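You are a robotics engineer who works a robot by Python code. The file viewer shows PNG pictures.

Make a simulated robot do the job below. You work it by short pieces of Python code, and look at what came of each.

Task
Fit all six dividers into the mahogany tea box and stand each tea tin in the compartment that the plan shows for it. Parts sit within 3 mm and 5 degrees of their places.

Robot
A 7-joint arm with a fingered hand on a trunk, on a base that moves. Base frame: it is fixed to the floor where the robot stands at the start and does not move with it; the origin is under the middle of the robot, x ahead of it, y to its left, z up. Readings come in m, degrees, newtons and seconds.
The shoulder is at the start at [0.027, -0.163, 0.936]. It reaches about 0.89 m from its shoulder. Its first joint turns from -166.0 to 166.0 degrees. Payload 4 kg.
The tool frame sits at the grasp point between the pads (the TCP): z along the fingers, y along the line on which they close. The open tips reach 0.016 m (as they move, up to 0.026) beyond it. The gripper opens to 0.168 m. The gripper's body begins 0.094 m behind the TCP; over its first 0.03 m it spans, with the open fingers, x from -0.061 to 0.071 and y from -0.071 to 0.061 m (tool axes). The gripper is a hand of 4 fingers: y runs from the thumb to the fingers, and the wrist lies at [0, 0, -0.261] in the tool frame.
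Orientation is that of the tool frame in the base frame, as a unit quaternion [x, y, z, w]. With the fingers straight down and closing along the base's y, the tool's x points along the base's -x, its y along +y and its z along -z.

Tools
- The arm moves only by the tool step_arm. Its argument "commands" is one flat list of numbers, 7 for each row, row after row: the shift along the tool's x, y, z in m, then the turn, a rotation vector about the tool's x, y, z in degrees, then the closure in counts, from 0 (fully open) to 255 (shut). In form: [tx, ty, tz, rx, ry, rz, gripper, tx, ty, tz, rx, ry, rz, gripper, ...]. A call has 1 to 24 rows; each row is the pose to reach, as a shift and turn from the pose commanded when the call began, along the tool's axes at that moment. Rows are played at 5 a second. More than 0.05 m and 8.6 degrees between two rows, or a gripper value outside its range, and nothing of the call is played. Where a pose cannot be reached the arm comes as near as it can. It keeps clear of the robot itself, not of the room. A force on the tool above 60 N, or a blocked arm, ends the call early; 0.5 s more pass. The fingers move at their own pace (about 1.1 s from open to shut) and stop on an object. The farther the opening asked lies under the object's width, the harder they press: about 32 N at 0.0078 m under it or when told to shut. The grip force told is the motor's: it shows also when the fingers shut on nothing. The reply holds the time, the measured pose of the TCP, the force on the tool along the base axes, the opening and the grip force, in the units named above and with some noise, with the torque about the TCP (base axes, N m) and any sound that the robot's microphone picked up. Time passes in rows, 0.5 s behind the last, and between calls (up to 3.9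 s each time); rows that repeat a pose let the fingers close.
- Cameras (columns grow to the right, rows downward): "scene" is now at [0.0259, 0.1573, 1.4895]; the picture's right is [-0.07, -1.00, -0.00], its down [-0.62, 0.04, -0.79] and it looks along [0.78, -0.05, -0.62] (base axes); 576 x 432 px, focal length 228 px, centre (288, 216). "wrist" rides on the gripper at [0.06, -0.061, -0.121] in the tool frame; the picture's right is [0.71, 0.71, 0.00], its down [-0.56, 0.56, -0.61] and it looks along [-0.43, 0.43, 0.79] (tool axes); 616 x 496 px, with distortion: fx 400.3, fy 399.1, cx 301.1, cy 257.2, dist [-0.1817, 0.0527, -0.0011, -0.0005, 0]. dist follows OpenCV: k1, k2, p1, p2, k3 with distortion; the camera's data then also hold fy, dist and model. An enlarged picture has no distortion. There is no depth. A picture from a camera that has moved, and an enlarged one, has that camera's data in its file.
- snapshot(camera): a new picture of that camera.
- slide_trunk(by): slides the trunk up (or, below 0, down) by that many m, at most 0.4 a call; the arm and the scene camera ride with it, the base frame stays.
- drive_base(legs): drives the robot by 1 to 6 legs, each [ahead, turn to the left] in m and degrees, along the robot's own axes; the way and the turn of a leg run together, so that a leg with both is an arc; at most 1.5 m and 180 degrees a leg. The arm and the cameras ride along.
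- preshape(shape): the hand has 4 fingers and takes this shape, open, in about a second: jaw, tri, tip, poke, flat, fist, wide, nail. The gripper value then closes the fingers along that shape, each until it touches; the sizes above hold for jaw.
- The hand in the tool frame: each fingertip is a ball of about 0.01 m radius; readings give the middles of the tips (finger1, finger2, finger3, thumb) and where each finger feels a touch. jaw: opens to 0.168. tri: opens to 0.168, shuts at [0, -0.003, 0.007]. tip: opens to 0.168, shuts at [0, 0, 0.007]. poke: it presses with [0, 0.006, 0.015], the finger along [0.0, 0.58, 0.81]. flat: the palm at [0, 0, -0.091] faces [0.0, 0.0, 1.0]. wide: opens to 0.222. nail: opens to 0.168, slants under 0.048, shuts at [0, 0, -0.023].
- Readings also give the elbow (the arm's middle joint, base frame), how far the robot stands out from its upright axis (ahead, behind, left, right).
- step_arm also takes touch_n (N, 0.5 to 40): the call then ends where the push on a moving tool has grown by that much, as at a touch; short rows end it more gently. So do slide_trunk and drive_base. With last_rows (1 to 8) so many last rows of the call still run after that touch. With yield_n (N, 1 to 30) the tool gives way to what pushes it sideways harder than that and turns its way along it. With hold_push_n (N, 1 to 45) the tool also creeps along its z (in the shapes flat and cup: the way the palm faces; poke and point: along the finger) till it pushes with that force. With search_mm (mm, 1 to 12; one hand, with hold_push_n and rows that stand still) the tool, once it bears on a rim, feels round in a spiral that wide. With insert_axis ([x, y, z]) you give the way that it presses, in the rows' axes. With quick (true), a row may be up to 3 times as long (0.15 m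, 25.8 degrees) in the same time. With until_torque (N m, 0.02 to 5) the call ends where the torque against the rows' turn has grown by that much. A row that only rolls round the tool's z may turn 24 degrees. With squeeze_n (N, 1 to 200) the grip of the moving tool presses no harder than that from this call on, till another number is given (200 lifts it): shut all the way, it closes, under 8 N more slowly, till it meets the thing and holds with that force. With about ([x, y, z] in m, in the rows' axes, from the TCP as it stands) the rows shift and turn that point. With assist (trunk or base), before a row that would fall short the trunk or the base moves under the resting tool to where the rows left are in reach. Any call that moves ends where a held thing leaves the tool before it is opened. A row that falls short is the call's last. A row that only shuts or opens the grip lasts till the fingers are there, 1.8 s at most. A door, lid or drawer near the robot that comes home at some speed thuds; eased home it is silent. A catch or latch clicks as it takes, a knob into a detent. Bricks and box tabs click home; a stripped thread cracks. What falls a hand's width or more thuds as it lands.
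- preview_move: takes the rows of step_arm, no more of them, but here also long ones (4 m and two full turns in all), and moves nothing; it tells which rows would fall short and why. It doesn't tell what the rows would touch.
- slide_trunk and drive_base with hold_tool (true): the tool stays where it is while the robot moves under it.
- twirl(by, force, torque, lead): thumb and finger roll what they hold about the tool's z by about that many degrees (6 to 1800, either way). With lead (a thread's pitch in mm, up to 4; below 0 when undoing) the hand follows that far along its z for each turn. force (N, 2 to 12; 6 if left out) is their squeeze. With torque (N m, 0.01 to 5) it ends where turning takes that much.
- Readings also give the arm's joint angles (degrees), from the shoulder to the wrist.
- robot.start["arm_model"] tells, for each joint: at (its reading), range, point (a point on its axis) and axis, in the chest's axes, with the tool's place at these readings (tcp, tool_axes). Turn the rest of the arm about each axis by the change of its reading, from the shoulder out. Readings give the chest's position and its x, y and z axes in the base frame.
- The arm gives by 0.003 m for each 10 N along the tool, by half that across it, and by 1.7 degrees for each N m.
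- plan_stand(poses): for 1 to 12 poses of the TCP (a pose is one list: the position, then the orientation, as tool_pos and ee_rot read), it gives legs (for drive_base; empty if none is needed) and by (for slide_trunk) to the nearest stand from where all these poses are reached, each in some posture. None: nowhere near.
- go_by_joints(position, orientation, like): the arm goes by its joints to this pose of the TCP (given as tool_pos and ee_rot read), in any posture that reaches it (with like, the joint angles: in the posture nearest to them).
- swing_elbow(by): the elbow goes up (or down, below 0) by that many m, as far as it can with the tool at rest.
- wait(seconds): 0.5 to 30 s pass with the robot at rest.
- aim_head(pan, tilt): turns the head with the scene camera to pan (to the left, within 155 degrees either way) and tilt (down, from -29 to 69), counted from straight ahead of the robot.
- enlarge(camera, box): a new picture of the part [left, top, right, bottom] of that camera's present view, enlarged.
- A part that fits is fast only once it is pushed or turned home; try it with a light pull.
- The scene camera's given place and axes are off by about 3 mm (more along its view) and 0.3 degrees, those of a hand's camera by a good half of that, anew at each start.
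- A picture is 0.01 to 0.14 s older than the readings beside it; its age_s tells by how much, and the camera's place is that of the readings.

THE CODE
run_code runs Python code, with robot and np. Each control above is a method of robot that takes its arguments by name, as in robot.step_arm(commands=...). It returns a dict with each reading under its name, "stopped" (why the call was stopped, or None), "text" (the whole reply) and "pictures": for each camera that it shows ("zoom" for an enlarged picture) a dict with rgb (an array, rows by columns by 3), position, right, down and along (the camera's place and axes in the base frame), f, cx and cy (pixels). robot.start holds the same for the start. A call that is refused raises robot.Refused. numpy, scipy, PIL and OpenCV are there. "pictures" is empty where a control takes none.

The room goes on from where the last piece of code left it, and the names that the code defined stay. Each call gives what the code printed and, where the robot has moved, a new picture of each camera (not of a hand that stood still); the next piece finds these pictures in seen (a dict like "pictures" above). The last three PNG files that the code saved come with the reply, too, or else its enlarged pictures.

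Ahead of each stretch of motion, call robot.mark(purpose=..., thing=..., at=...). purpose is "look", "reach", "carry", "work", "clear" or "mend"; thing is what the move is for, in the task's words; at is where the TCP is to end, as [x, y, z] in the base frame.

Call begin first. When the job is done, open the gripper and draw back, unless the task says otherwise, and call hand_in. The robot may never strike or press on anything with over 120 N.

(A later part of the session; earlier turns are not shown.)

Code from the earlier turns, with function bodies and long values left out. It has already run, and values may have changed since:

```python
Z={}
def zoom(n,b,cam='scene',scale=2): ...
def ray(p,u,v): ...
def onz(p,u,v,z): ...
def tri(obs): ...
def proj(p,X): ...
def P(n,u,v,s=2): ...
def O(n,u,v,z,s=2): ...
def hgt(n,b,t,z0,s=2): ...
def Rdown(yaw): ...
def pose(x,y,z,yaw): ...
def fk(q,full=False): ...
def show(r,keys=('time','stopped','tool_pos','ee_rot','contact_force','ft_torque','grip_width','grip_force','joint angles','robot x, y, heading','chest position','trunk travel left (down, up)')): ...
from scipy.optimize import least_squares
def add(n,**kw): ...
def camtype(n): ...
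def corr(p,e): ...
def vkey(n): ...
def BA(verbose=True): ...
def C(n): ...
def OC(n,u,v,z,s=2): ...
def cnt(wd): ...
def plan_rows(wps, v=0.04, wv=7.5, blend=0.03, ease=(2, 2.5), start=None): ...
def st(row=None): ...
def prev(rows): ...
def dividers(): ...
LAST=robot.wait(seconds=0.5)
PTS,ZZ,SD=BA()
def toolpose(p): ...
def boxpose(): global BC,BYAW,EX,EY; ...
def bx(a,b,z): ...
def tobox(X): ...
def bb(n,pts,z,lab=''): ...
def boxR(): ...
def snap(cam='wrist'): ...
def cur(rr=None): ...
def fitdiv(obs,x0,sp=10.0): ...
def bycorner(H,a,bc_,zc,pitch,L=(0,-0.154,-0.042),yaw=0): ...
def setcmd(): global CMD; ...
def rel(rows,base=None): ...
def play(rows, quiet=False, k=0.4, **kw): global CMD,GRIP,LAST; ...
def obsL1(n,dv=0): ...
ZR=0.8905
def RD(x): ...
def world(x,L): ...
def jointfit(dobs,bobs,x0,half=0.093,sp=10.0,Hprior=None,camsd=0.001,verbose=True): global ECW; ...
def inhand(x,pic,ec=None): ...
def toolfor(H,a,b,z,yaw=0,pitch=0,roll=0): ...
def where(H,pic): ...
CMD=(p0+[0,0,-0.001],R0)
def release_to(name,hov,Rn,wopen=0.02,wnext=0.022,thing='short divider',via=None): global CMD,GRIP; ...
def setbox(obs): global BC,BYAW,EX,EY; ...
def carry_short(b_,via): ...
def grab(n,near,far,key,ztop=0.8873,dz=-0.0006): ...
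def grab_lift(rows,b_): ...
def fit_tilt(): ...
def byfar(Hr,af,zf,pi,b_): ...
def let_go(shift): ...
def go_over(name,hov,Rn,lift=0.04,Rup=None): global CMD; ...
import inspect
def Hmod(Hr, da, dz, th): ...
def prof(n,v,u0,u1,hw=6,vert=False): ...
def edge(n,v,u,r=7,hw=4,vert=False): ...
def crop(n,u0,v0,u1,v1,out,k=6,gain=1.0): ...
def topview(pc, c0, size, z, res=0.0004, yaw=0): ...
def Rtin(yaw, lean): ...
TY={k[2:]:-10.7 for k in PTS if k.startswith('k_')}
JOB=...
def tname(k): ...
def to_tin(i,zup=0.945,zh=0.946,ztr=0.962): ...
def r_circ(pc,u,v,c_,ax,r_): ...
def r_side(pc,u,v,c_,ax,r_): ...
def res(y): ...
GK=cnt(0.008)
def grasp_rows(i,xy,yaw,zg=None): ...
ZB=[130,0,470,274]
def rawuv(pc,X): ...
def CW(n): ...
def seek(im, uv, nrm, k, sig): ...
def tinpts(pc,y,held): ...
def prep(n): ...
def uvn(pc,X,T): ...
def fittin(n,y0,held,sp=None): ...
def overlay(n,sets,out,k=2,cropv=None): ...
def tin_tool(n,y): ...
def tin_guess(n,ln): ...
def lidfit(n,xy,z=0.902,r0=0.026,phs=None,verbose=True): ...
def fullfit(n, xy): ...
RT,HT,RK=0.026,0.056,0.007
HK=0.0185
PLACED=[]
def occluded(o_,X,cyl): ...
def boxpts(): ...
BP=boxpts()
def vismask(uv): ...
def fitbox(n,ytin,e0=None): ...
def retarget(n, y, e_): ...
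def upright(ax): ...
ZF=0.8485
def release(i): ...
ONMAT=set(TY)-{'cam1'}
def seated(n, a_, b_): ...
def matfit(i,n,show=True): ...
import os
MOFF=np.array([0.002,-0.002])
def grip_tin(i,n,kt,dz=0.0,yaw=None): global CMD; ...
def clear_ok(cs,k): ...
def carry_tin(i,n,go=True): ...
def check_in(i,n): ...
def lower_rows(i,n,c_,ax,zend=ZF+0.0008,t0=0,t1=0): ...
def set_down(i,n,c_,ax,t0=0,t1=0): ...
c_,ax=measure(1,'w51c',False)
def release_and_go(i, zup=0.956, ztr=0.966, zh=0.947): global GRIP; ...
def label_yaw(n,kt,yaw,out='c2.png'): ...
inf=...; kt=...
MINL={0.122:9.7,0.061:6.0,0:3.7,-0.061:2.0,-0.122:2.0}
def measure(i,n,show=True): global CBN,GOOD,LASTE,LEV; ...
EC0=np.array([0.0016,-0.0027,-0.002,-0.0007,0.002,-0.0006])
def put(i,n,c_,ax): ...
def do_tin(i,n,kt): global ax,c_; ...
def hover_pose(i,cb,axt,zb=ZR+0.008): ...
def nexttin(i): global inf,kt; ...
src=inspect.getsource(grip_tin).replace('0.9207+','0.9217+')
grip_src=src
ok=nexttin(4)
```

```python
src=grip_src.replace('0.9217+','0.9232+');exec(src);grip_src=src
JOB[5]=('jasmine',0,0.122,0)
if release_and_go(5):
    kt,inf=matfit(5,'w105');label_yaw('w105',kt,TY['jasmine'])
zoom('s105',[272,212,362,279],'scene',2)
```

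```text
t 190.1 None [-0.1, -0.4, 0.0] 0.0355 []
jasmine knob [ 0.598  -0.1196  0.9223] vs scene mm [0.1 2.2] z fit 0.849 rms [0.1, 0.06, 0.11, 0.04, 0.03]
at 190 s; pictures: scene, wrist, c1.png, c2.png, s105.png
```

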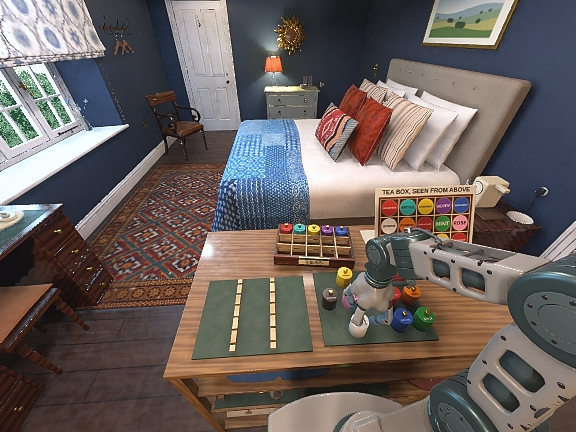

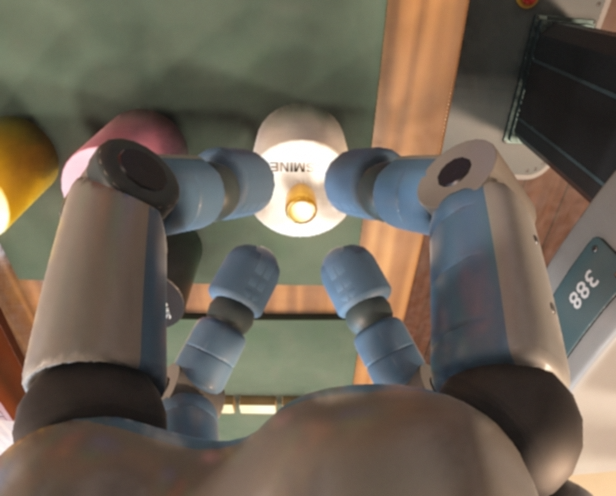

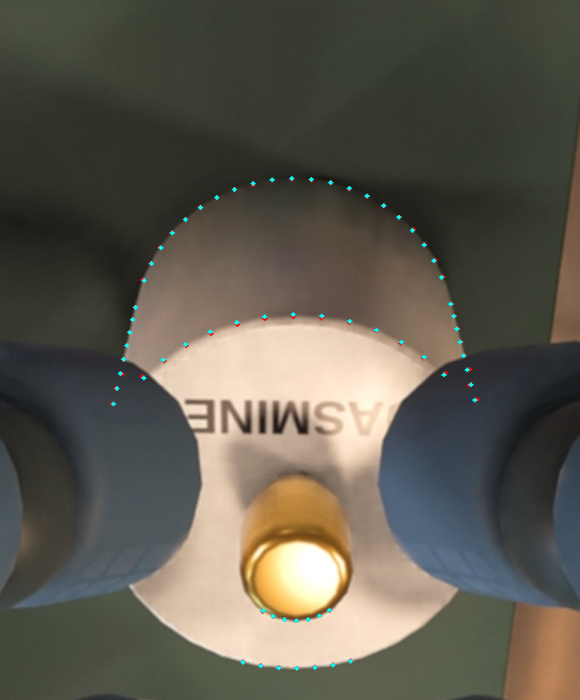

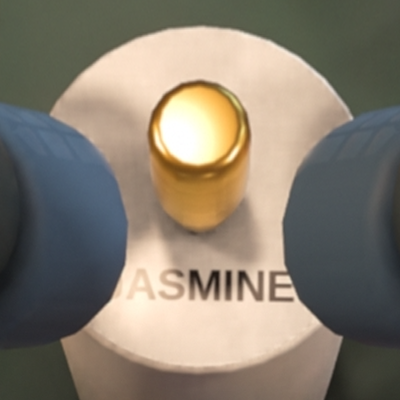

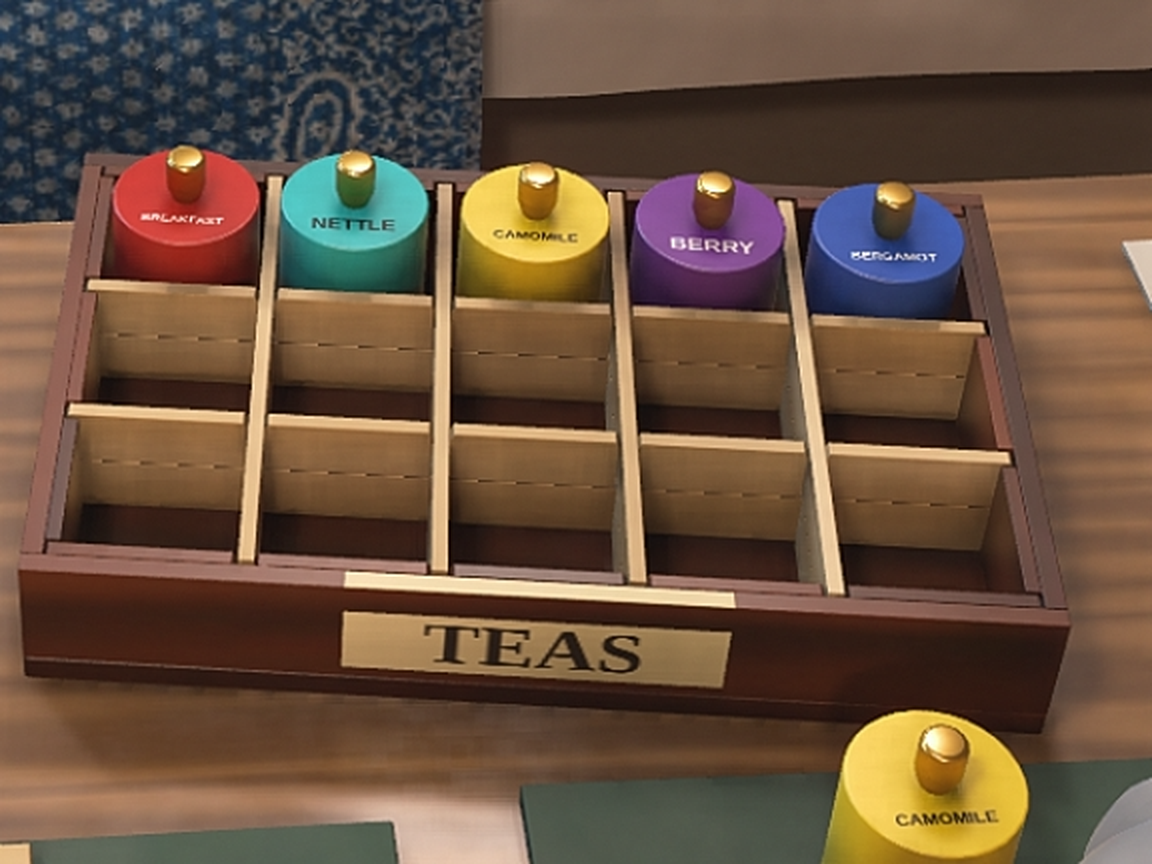

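```python
for b_ in [0.122,0.061,0,-0.061,-0.122]:
    yl=lidfit('s105',bx(0.061,b_,0)[:2],ZF+HT+0.0005,verbose=False);print(np.round((tobox(np.r_[yl[:2],0])-[0.061,b_,0])[:2]*1000,1),end=' ')
print()
src=inspect.getsource(fittin).replace("        def res(yy):","        ruv=rawuv(pc,X);wt=wt*~((K==1)&(ruv[:,1]>(168 if held else 150)))*~((K==2)&(ruv[:,1]>(168+np.clip(30-np.abs(ruv[:,0]-300),0,30)*0.6 if held else 150+np.clip(42-np.abs(ruv[:,0]-300),0,30))))\n        def res(yy):");exec(src);fittin_src=src
kt,inf=matfit(5,'w105',False)
ok=do_tin(5,'w105',kt);print(ok)
```

```text
[2.  0.2] [3.6 1.9] [ 1.8 -0.3] [ 1.1 -0.1] [-0.2 -0.2] 
jasmine knob [ 0.5979 -0.1196  0.9223] vs scene mm [0.1 2.2] z fit 0.849 rms [0.1, 0.05, 0.11, 0.04, 0.03]
grip: F [-0.4, 0.1, 0.5] w 0.0231 r [14.3 11.8 14.3 16.5] touch z [4.6, 2.6, 2.8, 4.0] err [-0.4  0.1  0.2] None
in hand: knob [-1.8  0.1  0.8] bottom [-1.   0.6 75.3] tilt [1.  0.2] [0.14, 0.13, 0.22, 0.14]
no path
False
at 194 s; pictures: scene, wrist, 633_zoom.png, 637_zoom.png
```

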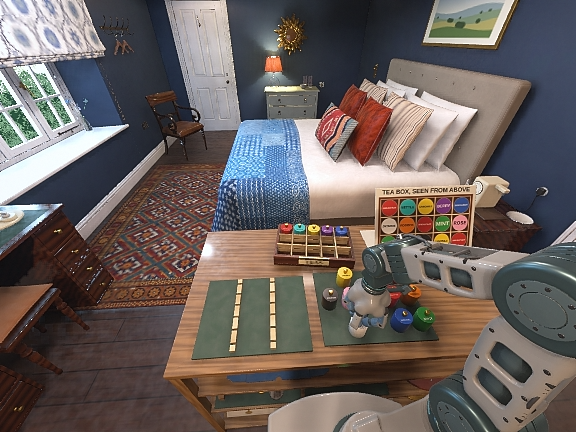

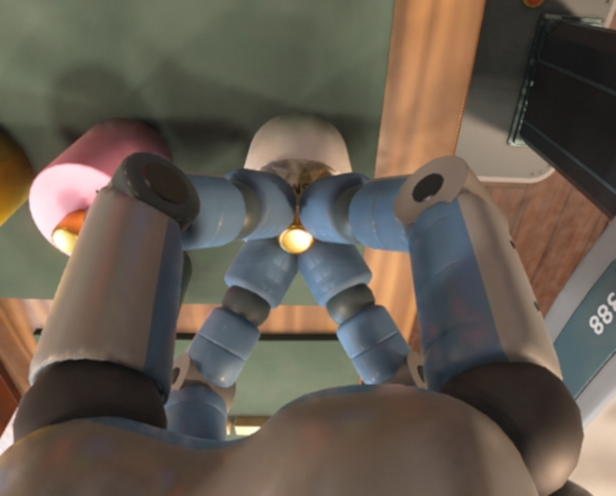

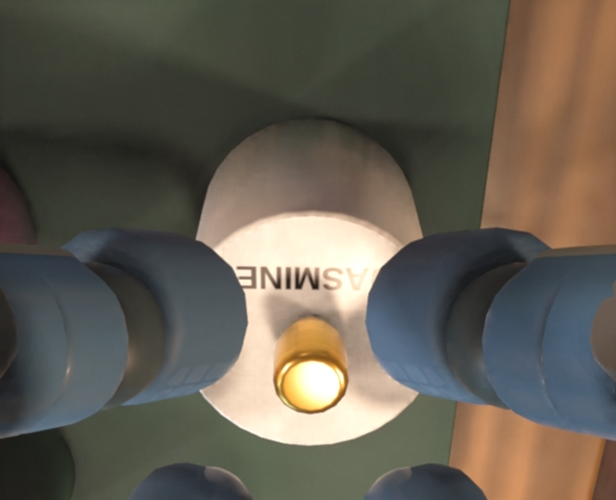

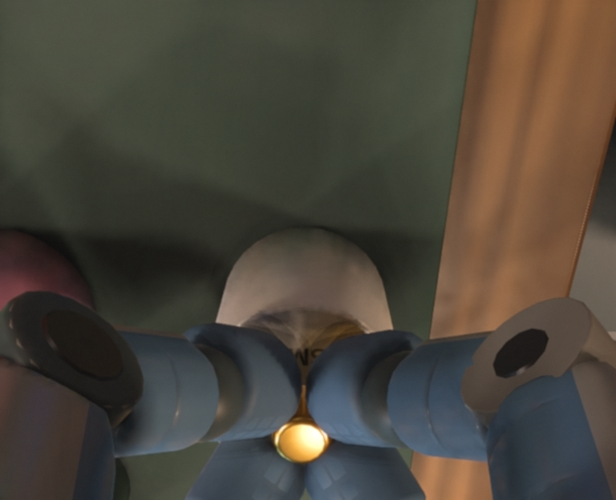

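```python
def scene_cell(a_,b_,n='sc',keep=False,zl=ZF+HT+0.0005):
    p_=snap('scene');uc,vc=proj(p_,bx(a_-0.01,b_,0.895))[0];zoom(n,[int(uc-18),int(vc-13),int(uc+18),int(vc+14)],'scene',1)
    if not keep: os.remove(n+'.png')
    pcs=C(n);im=prep(n);X=np.array([bx(q_[0],q_[1],ZR) for q_ in BP]);T=BP[:,2:3]*EX+BP[:,3:4]*EY
    cyl=[(bx(p1,p2,0),ZR,0.9065,0.031) for p1,p2 in PLACED]+[(bx(p1,p2,0),0.905,0.925,0.012) for p1,p2 in PLACED]
    uv=proj(pcs,X);ok_=~occluded(pcs['position'],X,cyl)&(uv[:,0]>12)&(uv[:,0]<564)&(uv[:,1]>12)&(uv[:,1]<420)&~((np.abs(BP[:,0])>0.1)&(BP[:,3]==1)&(BP[:,0]<0))
    X,T,B=X[ok_],T[ok_],BP[ok_];d_=np.zeros(3)
    for kk in (3,2,1.5):
        uv,nr=uvn(pcs,X+d_,T);ob,g_=seek(im,uv,nr,np.ceil(kk*2),kk);wt=np.minimum(g_/20,1)
        d_=np.r_[least_squares(lambda q_:((proj(pcs,X+np.r_[q_,0])-ob)*nr).sum(1)*wt/0.5,d_[:2],x_scale=.001,loss='soft_l1').x,0]
    y=bx(a_,b_,zl)+d_;phs=np.radians(BYAW)+np.r_[np.linspace(0.5,2*np.pi-0.5,50)];E=np.stack([np.cos(phs),np.sin(phs),0*phs],1);Tt=np.stack([-np.sin(phs),np.cos(phs),0*phs],1);y=np.r_[y[:2],0.0259]
    for kk in (9,5,2.5,1.5):
        uv,nr=uvn(pcs,np.r_[y[:2],zl]+y[2]*E,Tt);ob2,g_=seek(im,uv,nr,np.ceil(kk*1.6),kk);wt=np.minimum(g_/15,1)
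        res=lambda yy:np.r_[((proj(pcs,np.r_[yy[:2],zl]+yy[2]*E)-ob2)*nr).sum(1)*wt/0.4,(yy[2]-0.0259)/0.0001]
        y=least_squares(res,y,x_scale=0.001,loss='soft_l1').x
    off=(tobox(np.r_[y[:2],0]-d_)-[a_,b_,0])[:2]*1000
    print((a_,b_),'off',np.round(off,1),'r',round(y[2]*1000,2),'box shift',np.round(d_[:2]*1000,1),'rms',round(np.sqrt(np.mean(res(y)**2))*0.4,2),len(X))
    if keep: overlay(n,[(proj(pcs,X+d_),(0,255,0)),(proj(pcs,np.r_[y[:2],zl]+y[2]*E),(255,0,0))],n+'.png',k=1.6)
    return off
for b_ in [0.122,0,-0.061,-0.122]: scene_cell(0.061,b_)
scene_cell(0.061,0.061,'sc2',True)
def clear_ok(cs,k):
    obs=[(PTS['k_'+q_][:2]+MOFF*0.5,0.902,0.921) for q_ in ONMAT if q_!=k]+[(bx(a_+0.0037,b_-0.0021,0)[:2],0.9055,0.924) for a_,b_ in PLACED]
    cs=np.concatenate([np.linspace(cs[j],cs[j+1],8) for j in range(len(cs)-1)])
    for xy,zl,zk in obs:
        d_=np.linalg.norm(cs[:,:2]-xy,axis=1)
        if ((d_<0.0585)&(cs[:,2]<zl+0.005)).any() or ((d_<0.042)&(cs[:,2]<zk+0.006)).any(): return False
    ab=np.array([tobox(c1) for c1 in cs]);near=(np.abs(ab[:,0])<0.135)&(np.abs(ab[:,1])<0.196)
    return not (near&(cs[:,2]<ZR+0.005)).any()
carry_tin(5,'w105g',False)
```

```text
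(0.061, 0.122) off [ 1.8 -0.1] r 25.83 box shift [0.4 0.2] rms 0.42 49
(0.061, 0) off [ 1.7 -0.5] r 25.81 box shift [0.2 0. ] rms 0.4 66
(0.061, -0.061) off [ 1.2 -0.1] r 25.78 box shift [0.  0.1] rms 0.34 61
(0.061, -0.122) off [ 0.  -0.4] r 25.84 box shift [-0.1  0.1] rms 0.35 60
(0.061, 0.061) off [3.3 1.7] r 25.78 box shift [0.4 0.1] rms 0.37 60
in hand: knob [-1.8  0.1  0.8] bottom [-1.   0.6 75.3] tilt [1.  0.2] [0.14, 0.13, 0.21, 0.14]
carry 0.935 0.03 True 19 rows
at 194 s; pictures: scene, wrist, sc2.png
```

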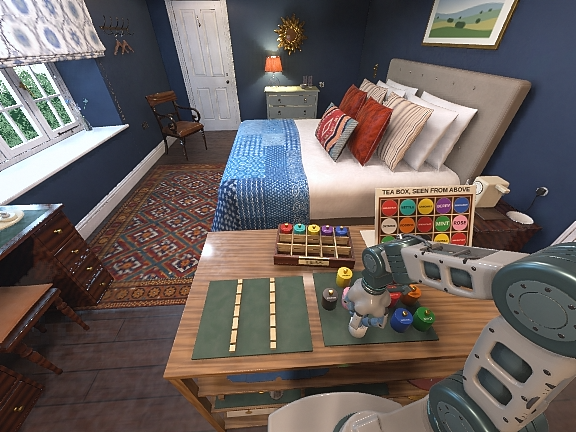

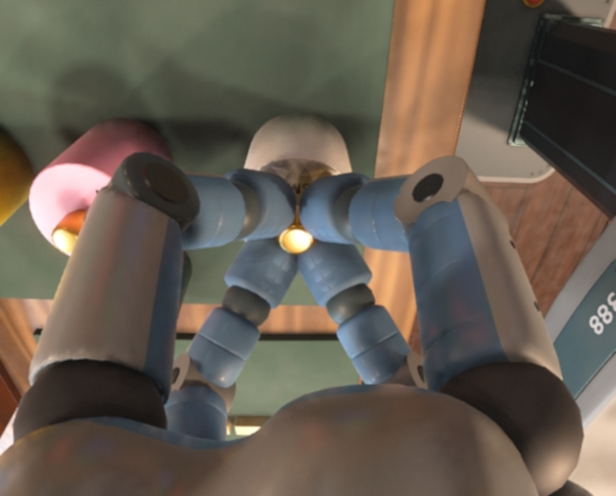

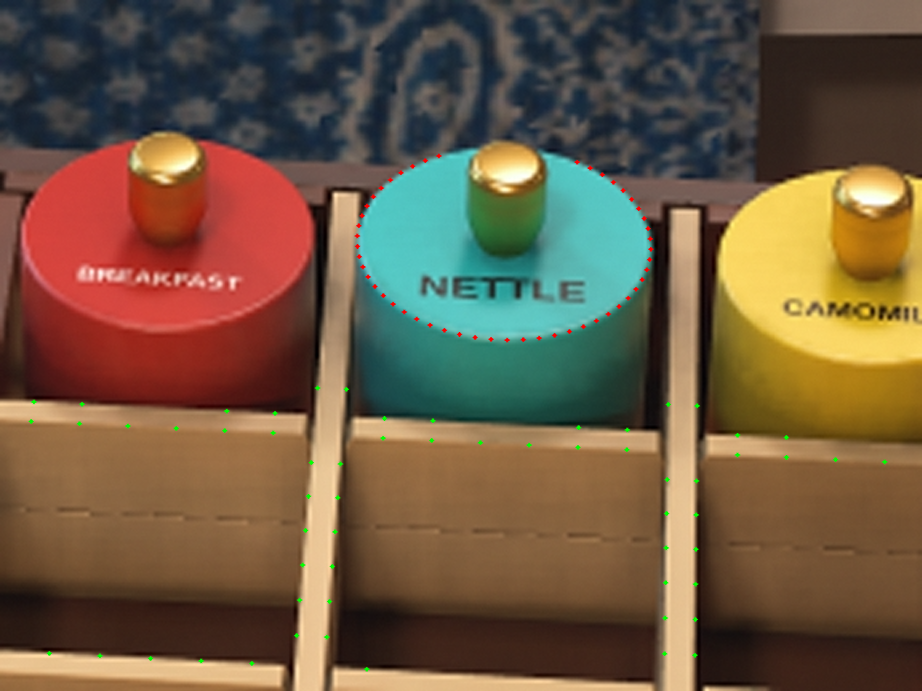

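```python
def wrist_lid(n,a_,b_,held,zl):
    PL=list(PLACED);e_,ib=fitbox(n,np.r_[bx(held[0],held[1],0.899),0,0]);pc=corr(C(n),e_);base=CW(n);im=prep(n);y=bx(a_,b_,zl)
    phs=np.linspace(0,2*np.pi,72,endpoint=False);E=np.stack([np.cos(phs),np.sin(phs),0*phs],1);T=np.stack([-np.sin(phs),np.cos(phs),0*phs],1)
    ruv=rawuv(base,y+RT*E+0.003*EX);uv=proj(pc,y+RT*E);m_=(ruv[:,1]<156)&(uv[:,0]>8)&(uv[:,0]<608);E,T=E[m_],T[m_];ppm=pc['f']/0.17/1000
    for kk in (2,1,0.6):
        uv,nr=uvn(pc,y+0.0259*E,T);ob,g_=seek(im,uv,nr,np.ceil(kk*ppm*1.5),kk*ppm);wt=np.minimum(g_/12,1)
        res=lambda yy:((proj(pc,np.r_[yy,zl]+0.0259*E)-ob)*nr).sum(1)*wt/ppm/0.2
        y=np.r_[least_squares(res,y[:2],x_scale=0.001,loss='soft_l1').x,zl]
    print(n,(a_,b_),zl,np.round((tobox(y)-[a_,b_,0])[:2]*1000,1),'rms',round(np.sqrt(np.mean(res(y[:2])**2))*0.2,2),m_.sum())
for zl in (0.905,0.9065):
    wrist_lid('w52ah',0.061,0,(0.061,0.061),zl);wrist_lid('w52ah',0.061,0.122,(0.061,0.061),zl);wrist_lid('w103h',0.061,0,(0.061,-0.061),zl);wrist_lid('w104h',0.061,-0.061,(0.061,-0.122),zl)
for b_ in [0.122,0.061,0,-0.061,-0.122]: scene_cell(0.061,b_,zl=0.9065)
zoom('sx',[272,212,362,279],'scene',1)
```

```text
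w52ah (0.061, 0) 0.905 [ 0.9 -1. ] rms 0.2 44
w52ah (0.061, 0.122) 0.905 [0.9 0.4] rms 0.15 43
w103h (0.061, 0) 0.905 [0.8 0.1] rms 0.21 37
w104h (0.061, -0.061) 0.905 [-4.6  0.6] rms 0.17 38
w52ah (0.061, 0) 0.9065 [ 0.2 -0.5] rms 0.17 43
w52ah (0.061, 0.122) 0.9065 [ 0.2 -0.2] rms 0.21 43
w103h (0.061, 0) 0.9065 [ 0.2 -0.4] rms 0.23 36
w104h (0.061, -0.061) 0.9065 [3.6 0.4] rms 0.41 37
(0.061, 0.122) off [ 0.  -0.3] r 25.77 box shift [0.4 0.1] rms 0.43 49
(0.061, 0.061) off [1.6 1.7] r 25.73 box shift [0.4 0.1] rms 0.37 60
(0.061, 0) off [-0.  -0.4] r 25.76 box shift [0.2 0. ] rms 0.4 66
(0.061, -0.061) off [-0.6  0.1] r 25.72 box shift [0.  0.1] rms 0.35 61
(0.061, -0.122) off [-1.7 -0. ] r 25.77 box shift [-0.1  0.1] rms 0.34 60
at 194 s; pictures: sx.png
```

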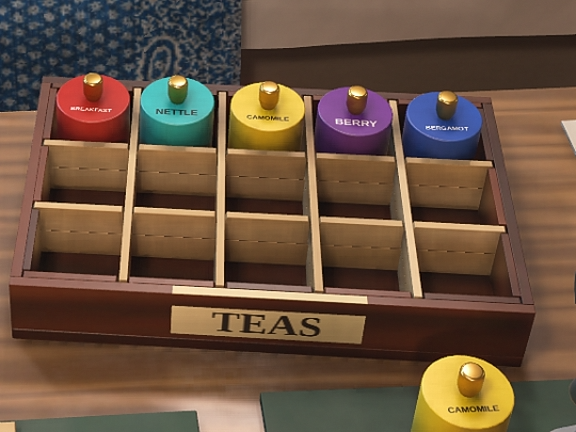

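```python
ZL=0.9063
if carry_tin(5,'w105g'):
    c_,ax=measure(5,'w105h')
    ok=GOOD and put(5,'w105h',c_,ax);print(ok)
```

```text
in hand: knob [-1.7  0.   0.7] bottom [-1.   0.6 75.2] tilt [1.  0.1] [0.14, 0.12, 0.21, 0.14]
carry 0.935 0.03 True 19 rows
None [0.1, -0.2, -0.5] [1.7, -17.9, 58.4, 34.4, 12.5, 87.3, -33.8]
jasmine GOOD off [  1.7  -1.  898. ] tilt [ 0.7 -0.2] rms [0.16, 0.21, 0.19, 0.28] 0.17 (24, 35) e [ 1.  -2.4 -1.8 -1.8  0.3 -2.3] knob [-3.   1.6  3.1] raw [  4.3  -1.9 897.9]
lowered: stop None F [1.1, -0.5, -0.4] T [0.01, -0.01, -0.02] err mm [-0.4  0.5  1.3] q4 38.2
in cell: bottom off [-0.1  1.9  0.3] tilt [ 0.  -0.2] lid/knob shift mm -0.3 -0.3 box rms 0.21 (21, 24)
True
at 200 s; pictures: scene, wrist, c3.png
```

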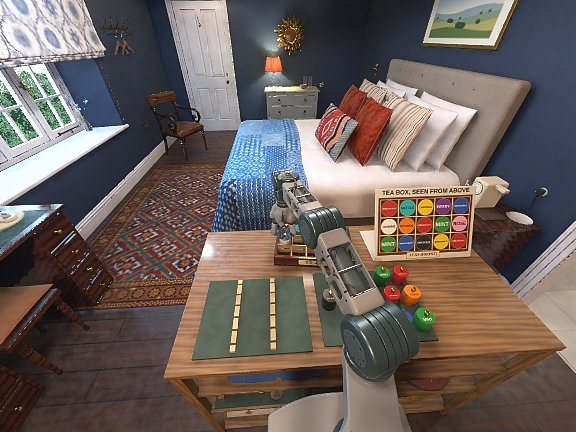

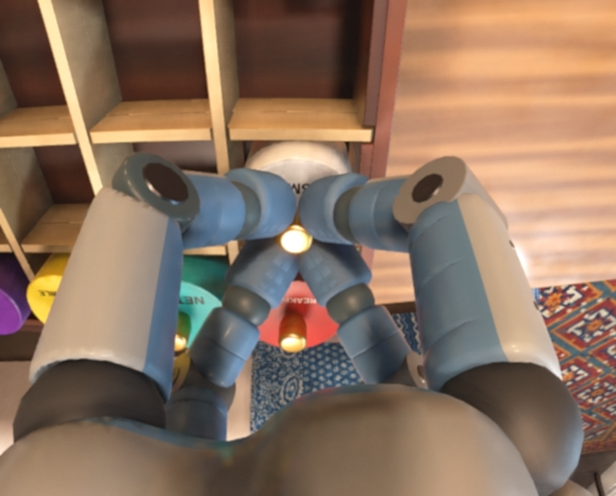

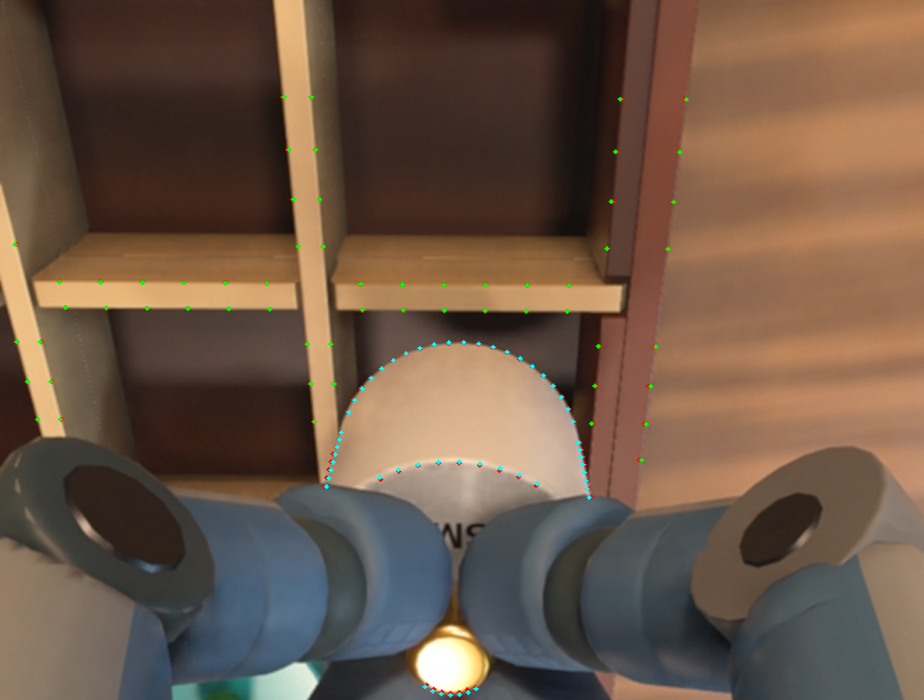

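```python
src=inspect.getsource(check_in).replace("    print('in cell","    global OFF;OFF=off\n    print('in cell");exec(src);check_src=src
OFF=np.array([-0.1,1.9,0.3])
src=inspect.getsource(release_and_go).replace("    up=-R0.apply([0,0,1]);op=[(p0,R0,GO),","    fix=[]\n    if np.linalg.norm(OFF[:2])>1.5: p0=p0-0.0007*(OFF[0]*EX+OFF[1]*EY)-[0,0,0.0005];fix=[(p0,R0,GK)]\n    up=-R0.apply([0,0,1]);op=fix+[(p0,R0,GO),");exec(src);rag_src=src
lower_rows.__defaults__=(ZF+0.0003,0,0)
ok=nexttin(6);print(ok)
```

```text
t 205.3 None [-0.5, 0.1, 0.5] 0.0352 []
rooibos knob [ 0.6506 -0.3452  0.9223] vs scene mm [ 1.6 -1.6] z fit 0.8476 rms [0.14, 0.04, 0.24, 0.05, 0.24]
grip: F [0.1, 0.3, 0.4] w 0.0218 r [13.9 12.2 14.6 14.8] touch z [4.4, 3.8, 3.4, 4.8] err [-0.3 -1.1 -0.2] None
in hand: knob [-0.6  1.4  0.9] bottom [-1.   2.2 75.4] tilt [-0.9  0. ] [0.16, 0.06, 0.1, 0.08]
carry 0.935 0.03 True 18 rows
None [-0.3, 0.7, -1.3] [15.7, -27.5, 55.5, 40.0, -0.5, 85.5, -25.0]
rooibos GOOD off [  1.4  -1.2 896.2] tilt [0.4 0.4] rms [0.11, 0.15, 0.18, 0.14] 0.13 (32, 34) e [ 1.8 -2.4 -2.7 -0.3  3.3 -0.9] knob [-1.6  2.1  2.4] raw [  5.   -3.6 895.5]
lowered: stop None F [-0.5, -0.5, -0.8] T [0.0, 0.0, -0.02] err mm [-0.3 -1.6 -0.8] q4 44.3
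in cell: bottom off [ 0.6 -0.4  0.9] tilt [-0.4 -0. ] lid/knob shift mm -0.0 -0.2 box rms 0.12 (27, 24)
True
at 215 s; pictures: scene, wrist, c1.png, c2.png, c3.png
```

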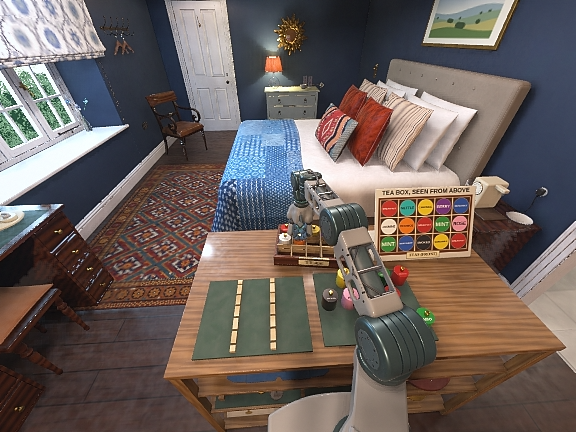

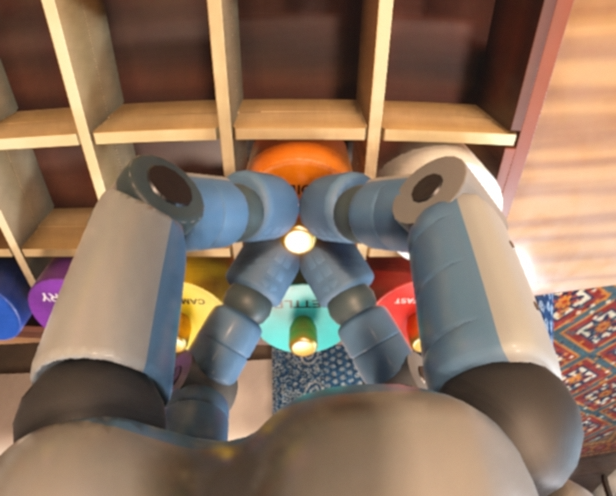

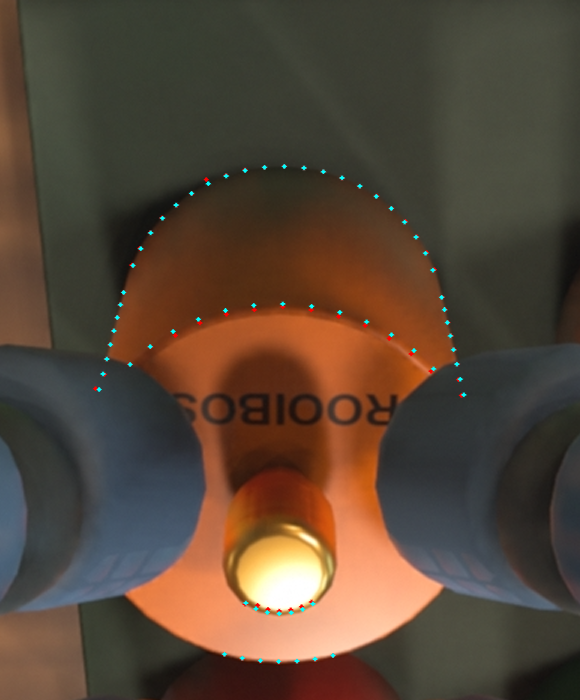

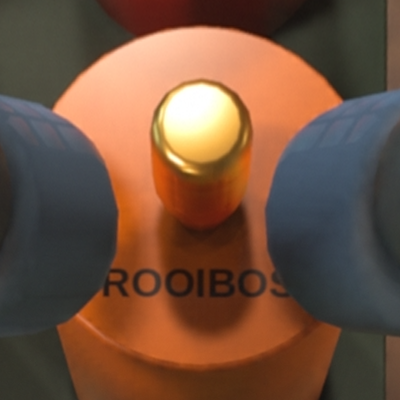

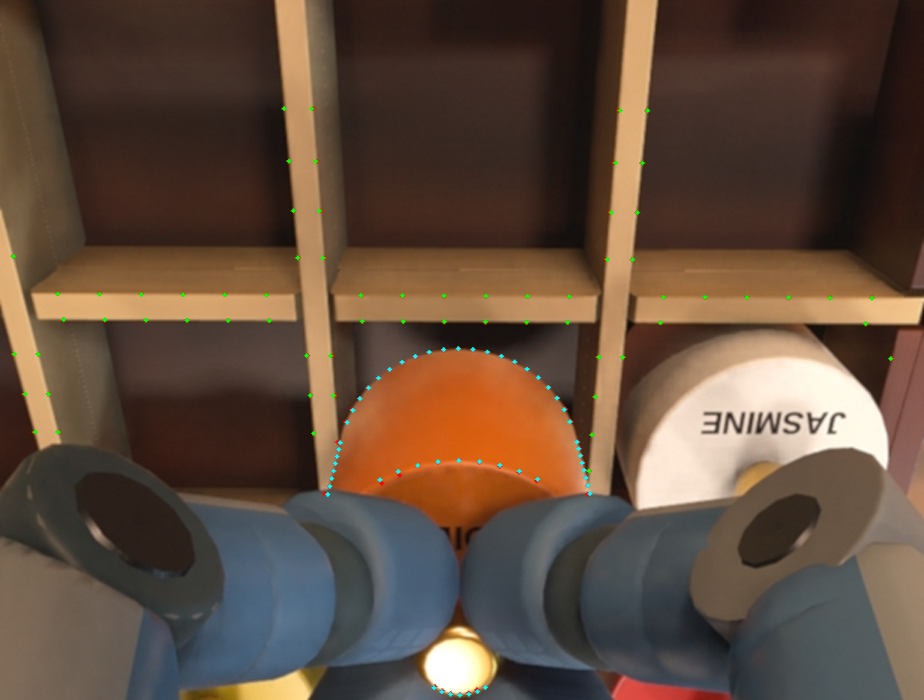

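```python
src=inspect.getsource(carry_tin).replace("hover_pose(i,cb,axt,ZR+0.009)","hover_pose(i,cb,axt,ZR+0.010)").replace("dzb=ph[2]-(ZR+0.009)","dzb=ph[2]-(ZR+0.010)+0.001");exec(src);carry_src=src
def hover_pose(i,cb,axt,zb=ZR+0.008):
    k,a_,b_,ln=JOB[i];Rt=Rtin(BYAW,ln);Rt=upright(Rt.apply(axt))*Rt
    return bx(a_+0.0025,b_-0.0018,zb)-Rt.apply(cb),Rt
ok=nexttin(7);print(ok)
os.remove('c1.png')
```

```text
t 219.3 None [-0.1, -0.1, -0.3] 0.0339 []
bf3 knob [ 0.6643 -0.2772  0.9223] vs scene mm [ 2.3 -2.7] z fit 0.8478 rms [0.15, 0.05, 0.19, 0.05, 0.21]
grip: F [-0.4, 0.3, -0.6] w 0.0219 r [14.7 15.1 13.5 13.9] touch z [3.0, 3.9, 4.0, 4.0] err [ 0.4  0.6 -0.5] stopped in row 5: the held thing left the tool; the commanded pose is now the measured one
False
at 222 s; pictures: scene, wrist, c2.png
```

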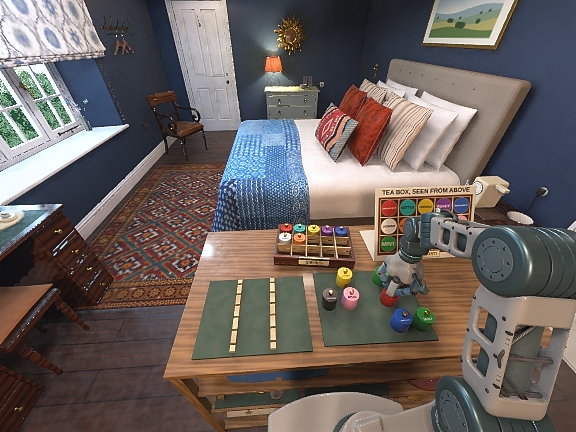

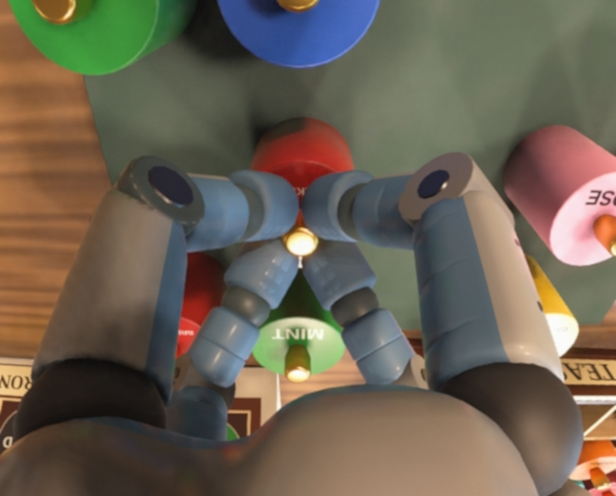

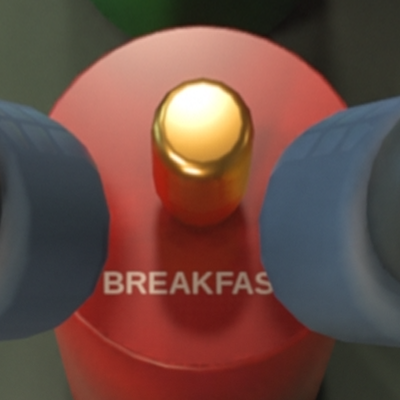

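```python
print(LAST['grip_force'],LAST['touch'])
if LAST['grip_force']<9:
    play([(*CMD,GK),(*CMD,GK)])
if LAST['grip_force']>=9 and carry_tin(7,'w107g'):
    c_,ax=measure(7,'w107h')
    ok=GOOD and put(7,'w107h',c_,ax);print(ok)
```

```text
10.3 [[0.0078, -0.0001, 0.003], [0.0001, 0.0083, 0.0039], [-0.0062, 0.0002, 0.004], [-0.0006, -0.0058, 0.004]]
in hand: knob [-1.3  2.4  1.4] bottom [-1.3  4.2 75.8] tilt [-1.1 -0.6] [0.1, 0.08, 0.11, 0.15]
carry 0.916 0.03 False 15 rows
None [0.7, -0.8, -0.3] [24.3, -33.3, 52.5, 44.3, 5.1, 84.7, -33.6]
bf3 GOOD off [ -2.    0.1 900.8] tilt [ 0.6 -0.2] rms [0.11, 0.24, 0.11, 0.19] 0.15 (32, 40) e [ 2.6 -2.5 -2.6 -1.2  1.6 -0.4] knob [-1.6  2.4  1.7] raw [  1.4  -2.8 900.2]
lowered: stop None F [-0.4, -0.6, 0.9] T [0.02, 0.01, -0.02] err mm [ 1.2  0.4 -0.1] q4 49.7
in cell: bottom off [ 1.7 -0.4 -1.4] tilt [-0.2  0.3] lid/knob shift mm -0.2 -0.1 box rms 0.1 (27, 26)
True
at 228 s; pictures: scene, wrist, c3.png
```

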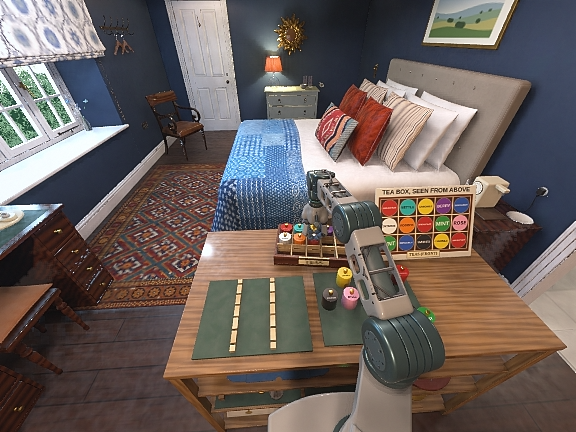

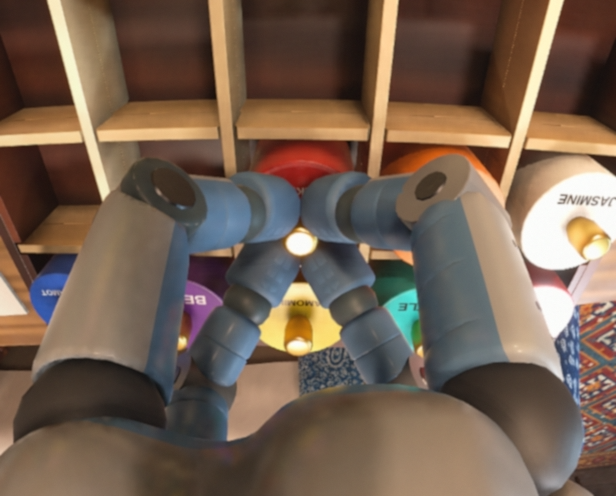

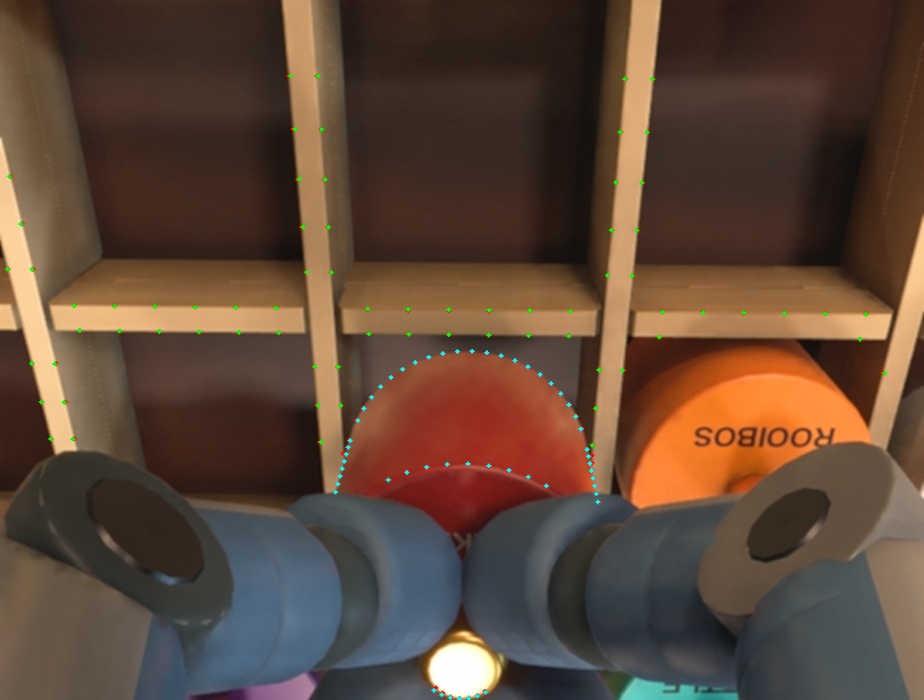

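```python
src=grip_src.replace("and not LAST['stopped']","and LAST['grip_force']>=9 and np.linalg.norm(ft[:,:2],axis=1).min()>0.0112");exec(src);grip_src=src
ok=nexttin(8);print(ok)
os.remove('c1.png')
```

```text
t 231.7 None [0.2, 0.3, 0.5] 0.0351 []
mint1 knob [ 0.7473 -0.2935  0.9223] vs scene mm [ 1.5 -3.4] z fit 0.8459 rms [0.08, 0.05, 0.23, 0.05, 0.14]
grip: F [0.2, -0.1, 1.0] w 0.017 r [12.8 13.6 14.  13.9] touch z [4.9, 5.0, 5.2, 4.4] err [-1.   0.6  0.2] None
in hand: knob [-2.2  2.4  3.6] bottom [-2.   1.4 78.1] tilt [0.5 0.4] [0.07, 0.1, 0.25, 0.09]
carry 0.904 0.03 False 12 rows
None [0.4, 0.9, -0.8] [33.5, -37.0, 48.9, 50.7, -2.6, 79.9, -31.5]
mint1 GOOD off [ -2.4   2.4 901.8] tilt [-0.2 -0.2] rms [0.18, 0.35, 0.14, 0.14] 0.11 (32, 36) e [ 1.2 -2.6 -1.6 -1.3  0.2 -4.3] knob [-2.1  1.7  2.7] raw [  0.4   1.4 902. ]
lowered: stop None F [0.7, 0.7, 1.1] T [0.01, 0.0, -0.03] err mm [-1.1 -0.2  0.3] q4 53.4
in cell: bottom off [ 1.2 -0.7  0.4] tilt [-0.4 -0.4] lid/knob shift mm -0.3 -0.2 box rms 0.13 (27, 24)
True
at 240 s; pictures: scene, wrist, c2.png, c3.png
```

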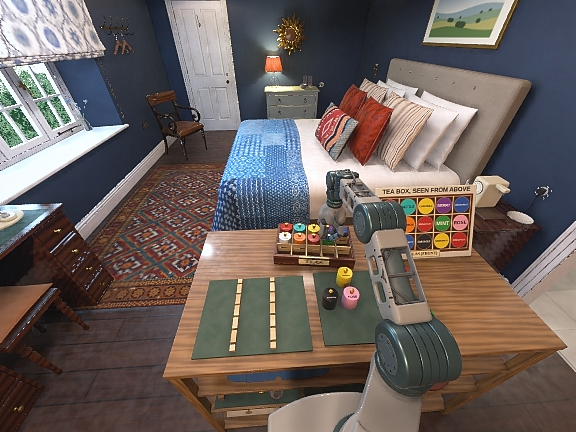

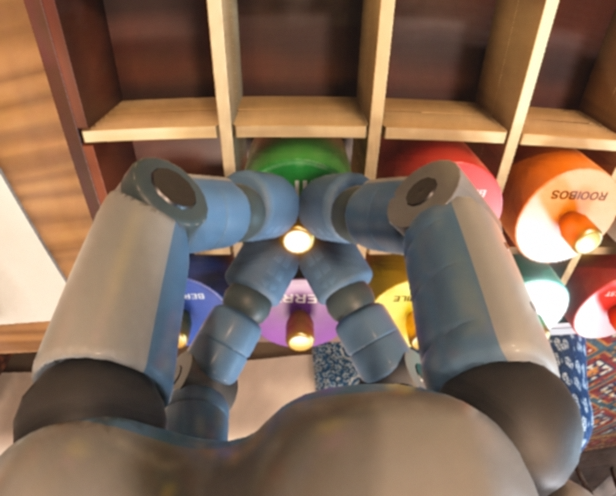

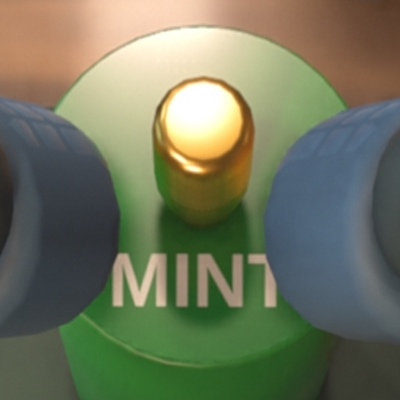

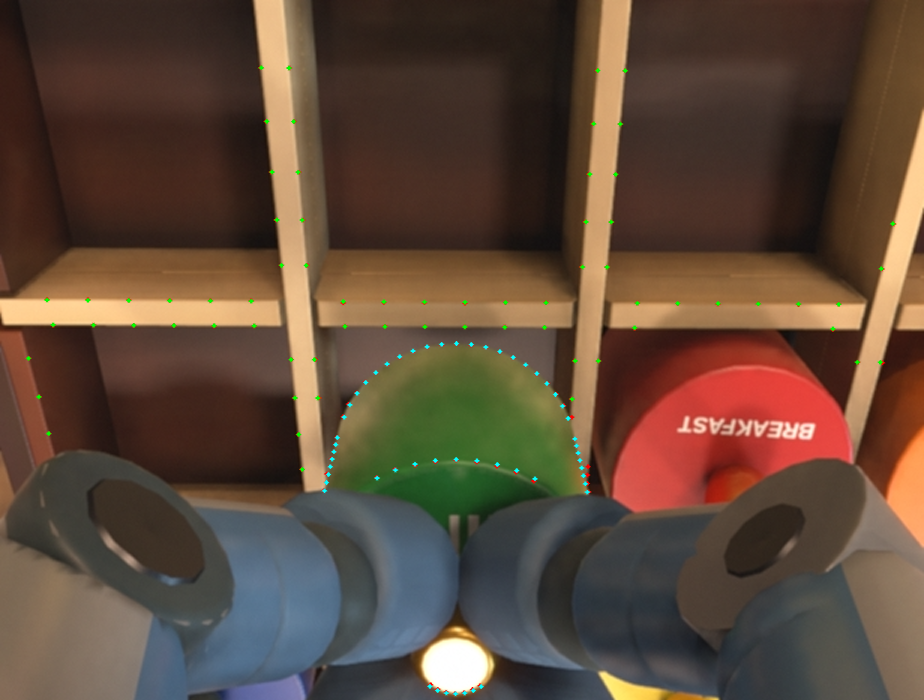

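```python
def put(i,n,c_,ax):
    k,a_,b_,ln=JOB[i];d_=c_-bx(a_,b_,c_[2])
    return set_down(i,n,c_-0.13*d_+0.0003*EX,ax) and check_in(i,n+'i')
ok=nexttin(9);print(ok)
os.remove('c1.png')
```

```text
t 244.1 None [0.1, -0.4, -0.1] 0.0346 []
rose knob [ 0.6911 -0.1394  0.9223] vs scene mm [ 2.3 -2.3] z fit 0.8475 rms [0.07, 0.02, 0.16, 0.02, 0.22]
grip: F [-0.4, -0.7, 0.7] w 0.0234 r [15.  14.  14.4 14.8] touch z [4.2, 2.8, 3.7, 4.4] err [-2.2 -1.3 -0. ] None
False
at 247 s; pictures: scene, wrist, c2.png
```

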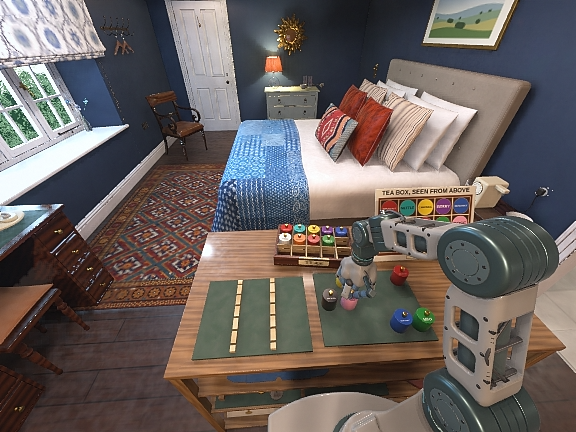

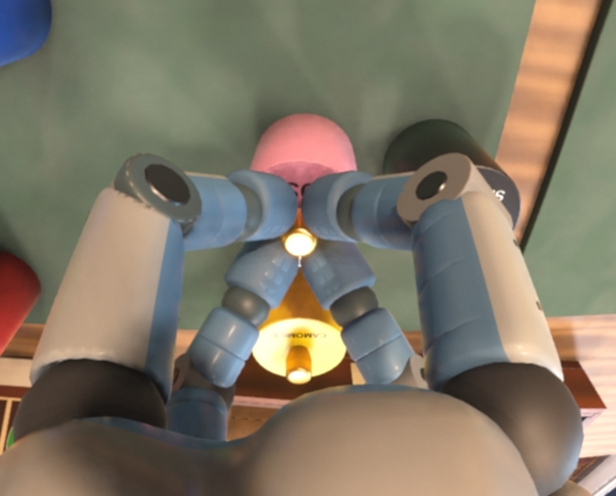

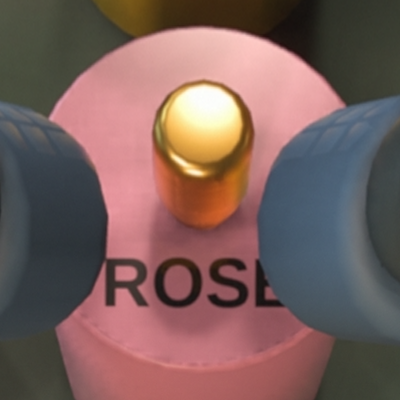

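```python
print(LAST['text'])
```

```text
time: 246.9
tool_pos: [0.6886, -0.1396, 0.9225]
ee_rot: [0.466, 0.885, 0.0, -0.003]
contact_force: [-0.4, -0.7, 0.7]
mean force: [-0.02, -0.03, 0.11]
ft_torque: [0.01, 0.01, -0.03]
grip_width: 0.0234
grip_force: 8.0
shape: jaw
fingertips: [[0.015, 0.0, 0.0029], [0.0002, 0.014, 0.0034], [-0.0144, -0.0002, 0.0031], [-0.0006, -0.0148, 0.0043]]
touch: [[0.0067, -0.0003, 0.0042], [-0.0004, 0.006, 0.0028], [-0.0061, 0.0003, 0.0037], [0.0006, -0.007, 0.0044]]
joint angles: [72.9, -85.7, 17.1, 115.0, 0.0, 48.2, -32.0]
elbow: [0.4526, -0.1488, 1.3492]
joints allow a turn about the tool's z of: [200.0, -140.0]
trunk travel left (down, up): [-0.591, -0.001]
robot x, y, heading: [0.2648, 0.0168, -10.2]
stands out: [0.507, 0.259, 0.267, 0.267]
chest position: [0.2633, 0.021, 1.109]
chest axes: [[0.984, -0.1784, -0.0001], [0.1784, 0.984, 0.0], [0.0, 0.0, 1.0]]
head pan, tilt: [-3.8, 38.3]
at 247 s; pictures: none, as the robot has not moved
```

```python
src=grip_src.replace("LAST['grip_force']>=9","LAST['grip_force']>=6");exec(src);grip_src=src
if carry_tin(9,'w109g'):
    print(LAST['grip_force'],LAST['grip_width'])
    c_,ax=measure(9,'w109h')
    ok=GOOD and put(9,'w109h',c_,ax);print(ok)
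```

```text
in hand: knob [-2.5  2.4  1.6] bottom [ 1.   3.6 76. ] tilt [ 1.  -2.6] [0.09, 0.19, 0.2, 0.32]
carry 0.935 0.03 True 13 rows
None [0.9, -0.5, -0.8] [36.4, -37.6, 48.1, 52.6, 13.0, 78.5, -48.9]
12.4 0.0229
rose GOOD off [ -0.4   0.3 900.1] tilt [0.1 1.1] rms [0.14, 0.15, 0.3, 0.24] 0.09 (20, 31) e [ 1.9 -1.9 -1.6 -2.5  3.  -0.6] knob [-2.1  2.6  1.5] raw [  1.6  -2.2 899.9]
lowered: stop None F [0.2, -0.1, -0.7] T [0.01, 0.01, 0.02] err mm [-0.3  0.1  0.5] q4 53.7
in cell: bottom off [-4.6 -1.1  0.3] tilt [-0.1  0.2] lid/knob shift mm -0.6 -0.3 box rms 0.1 (17, 24)
True
at 252 s; pictures: scene, wrist, c3.png
```

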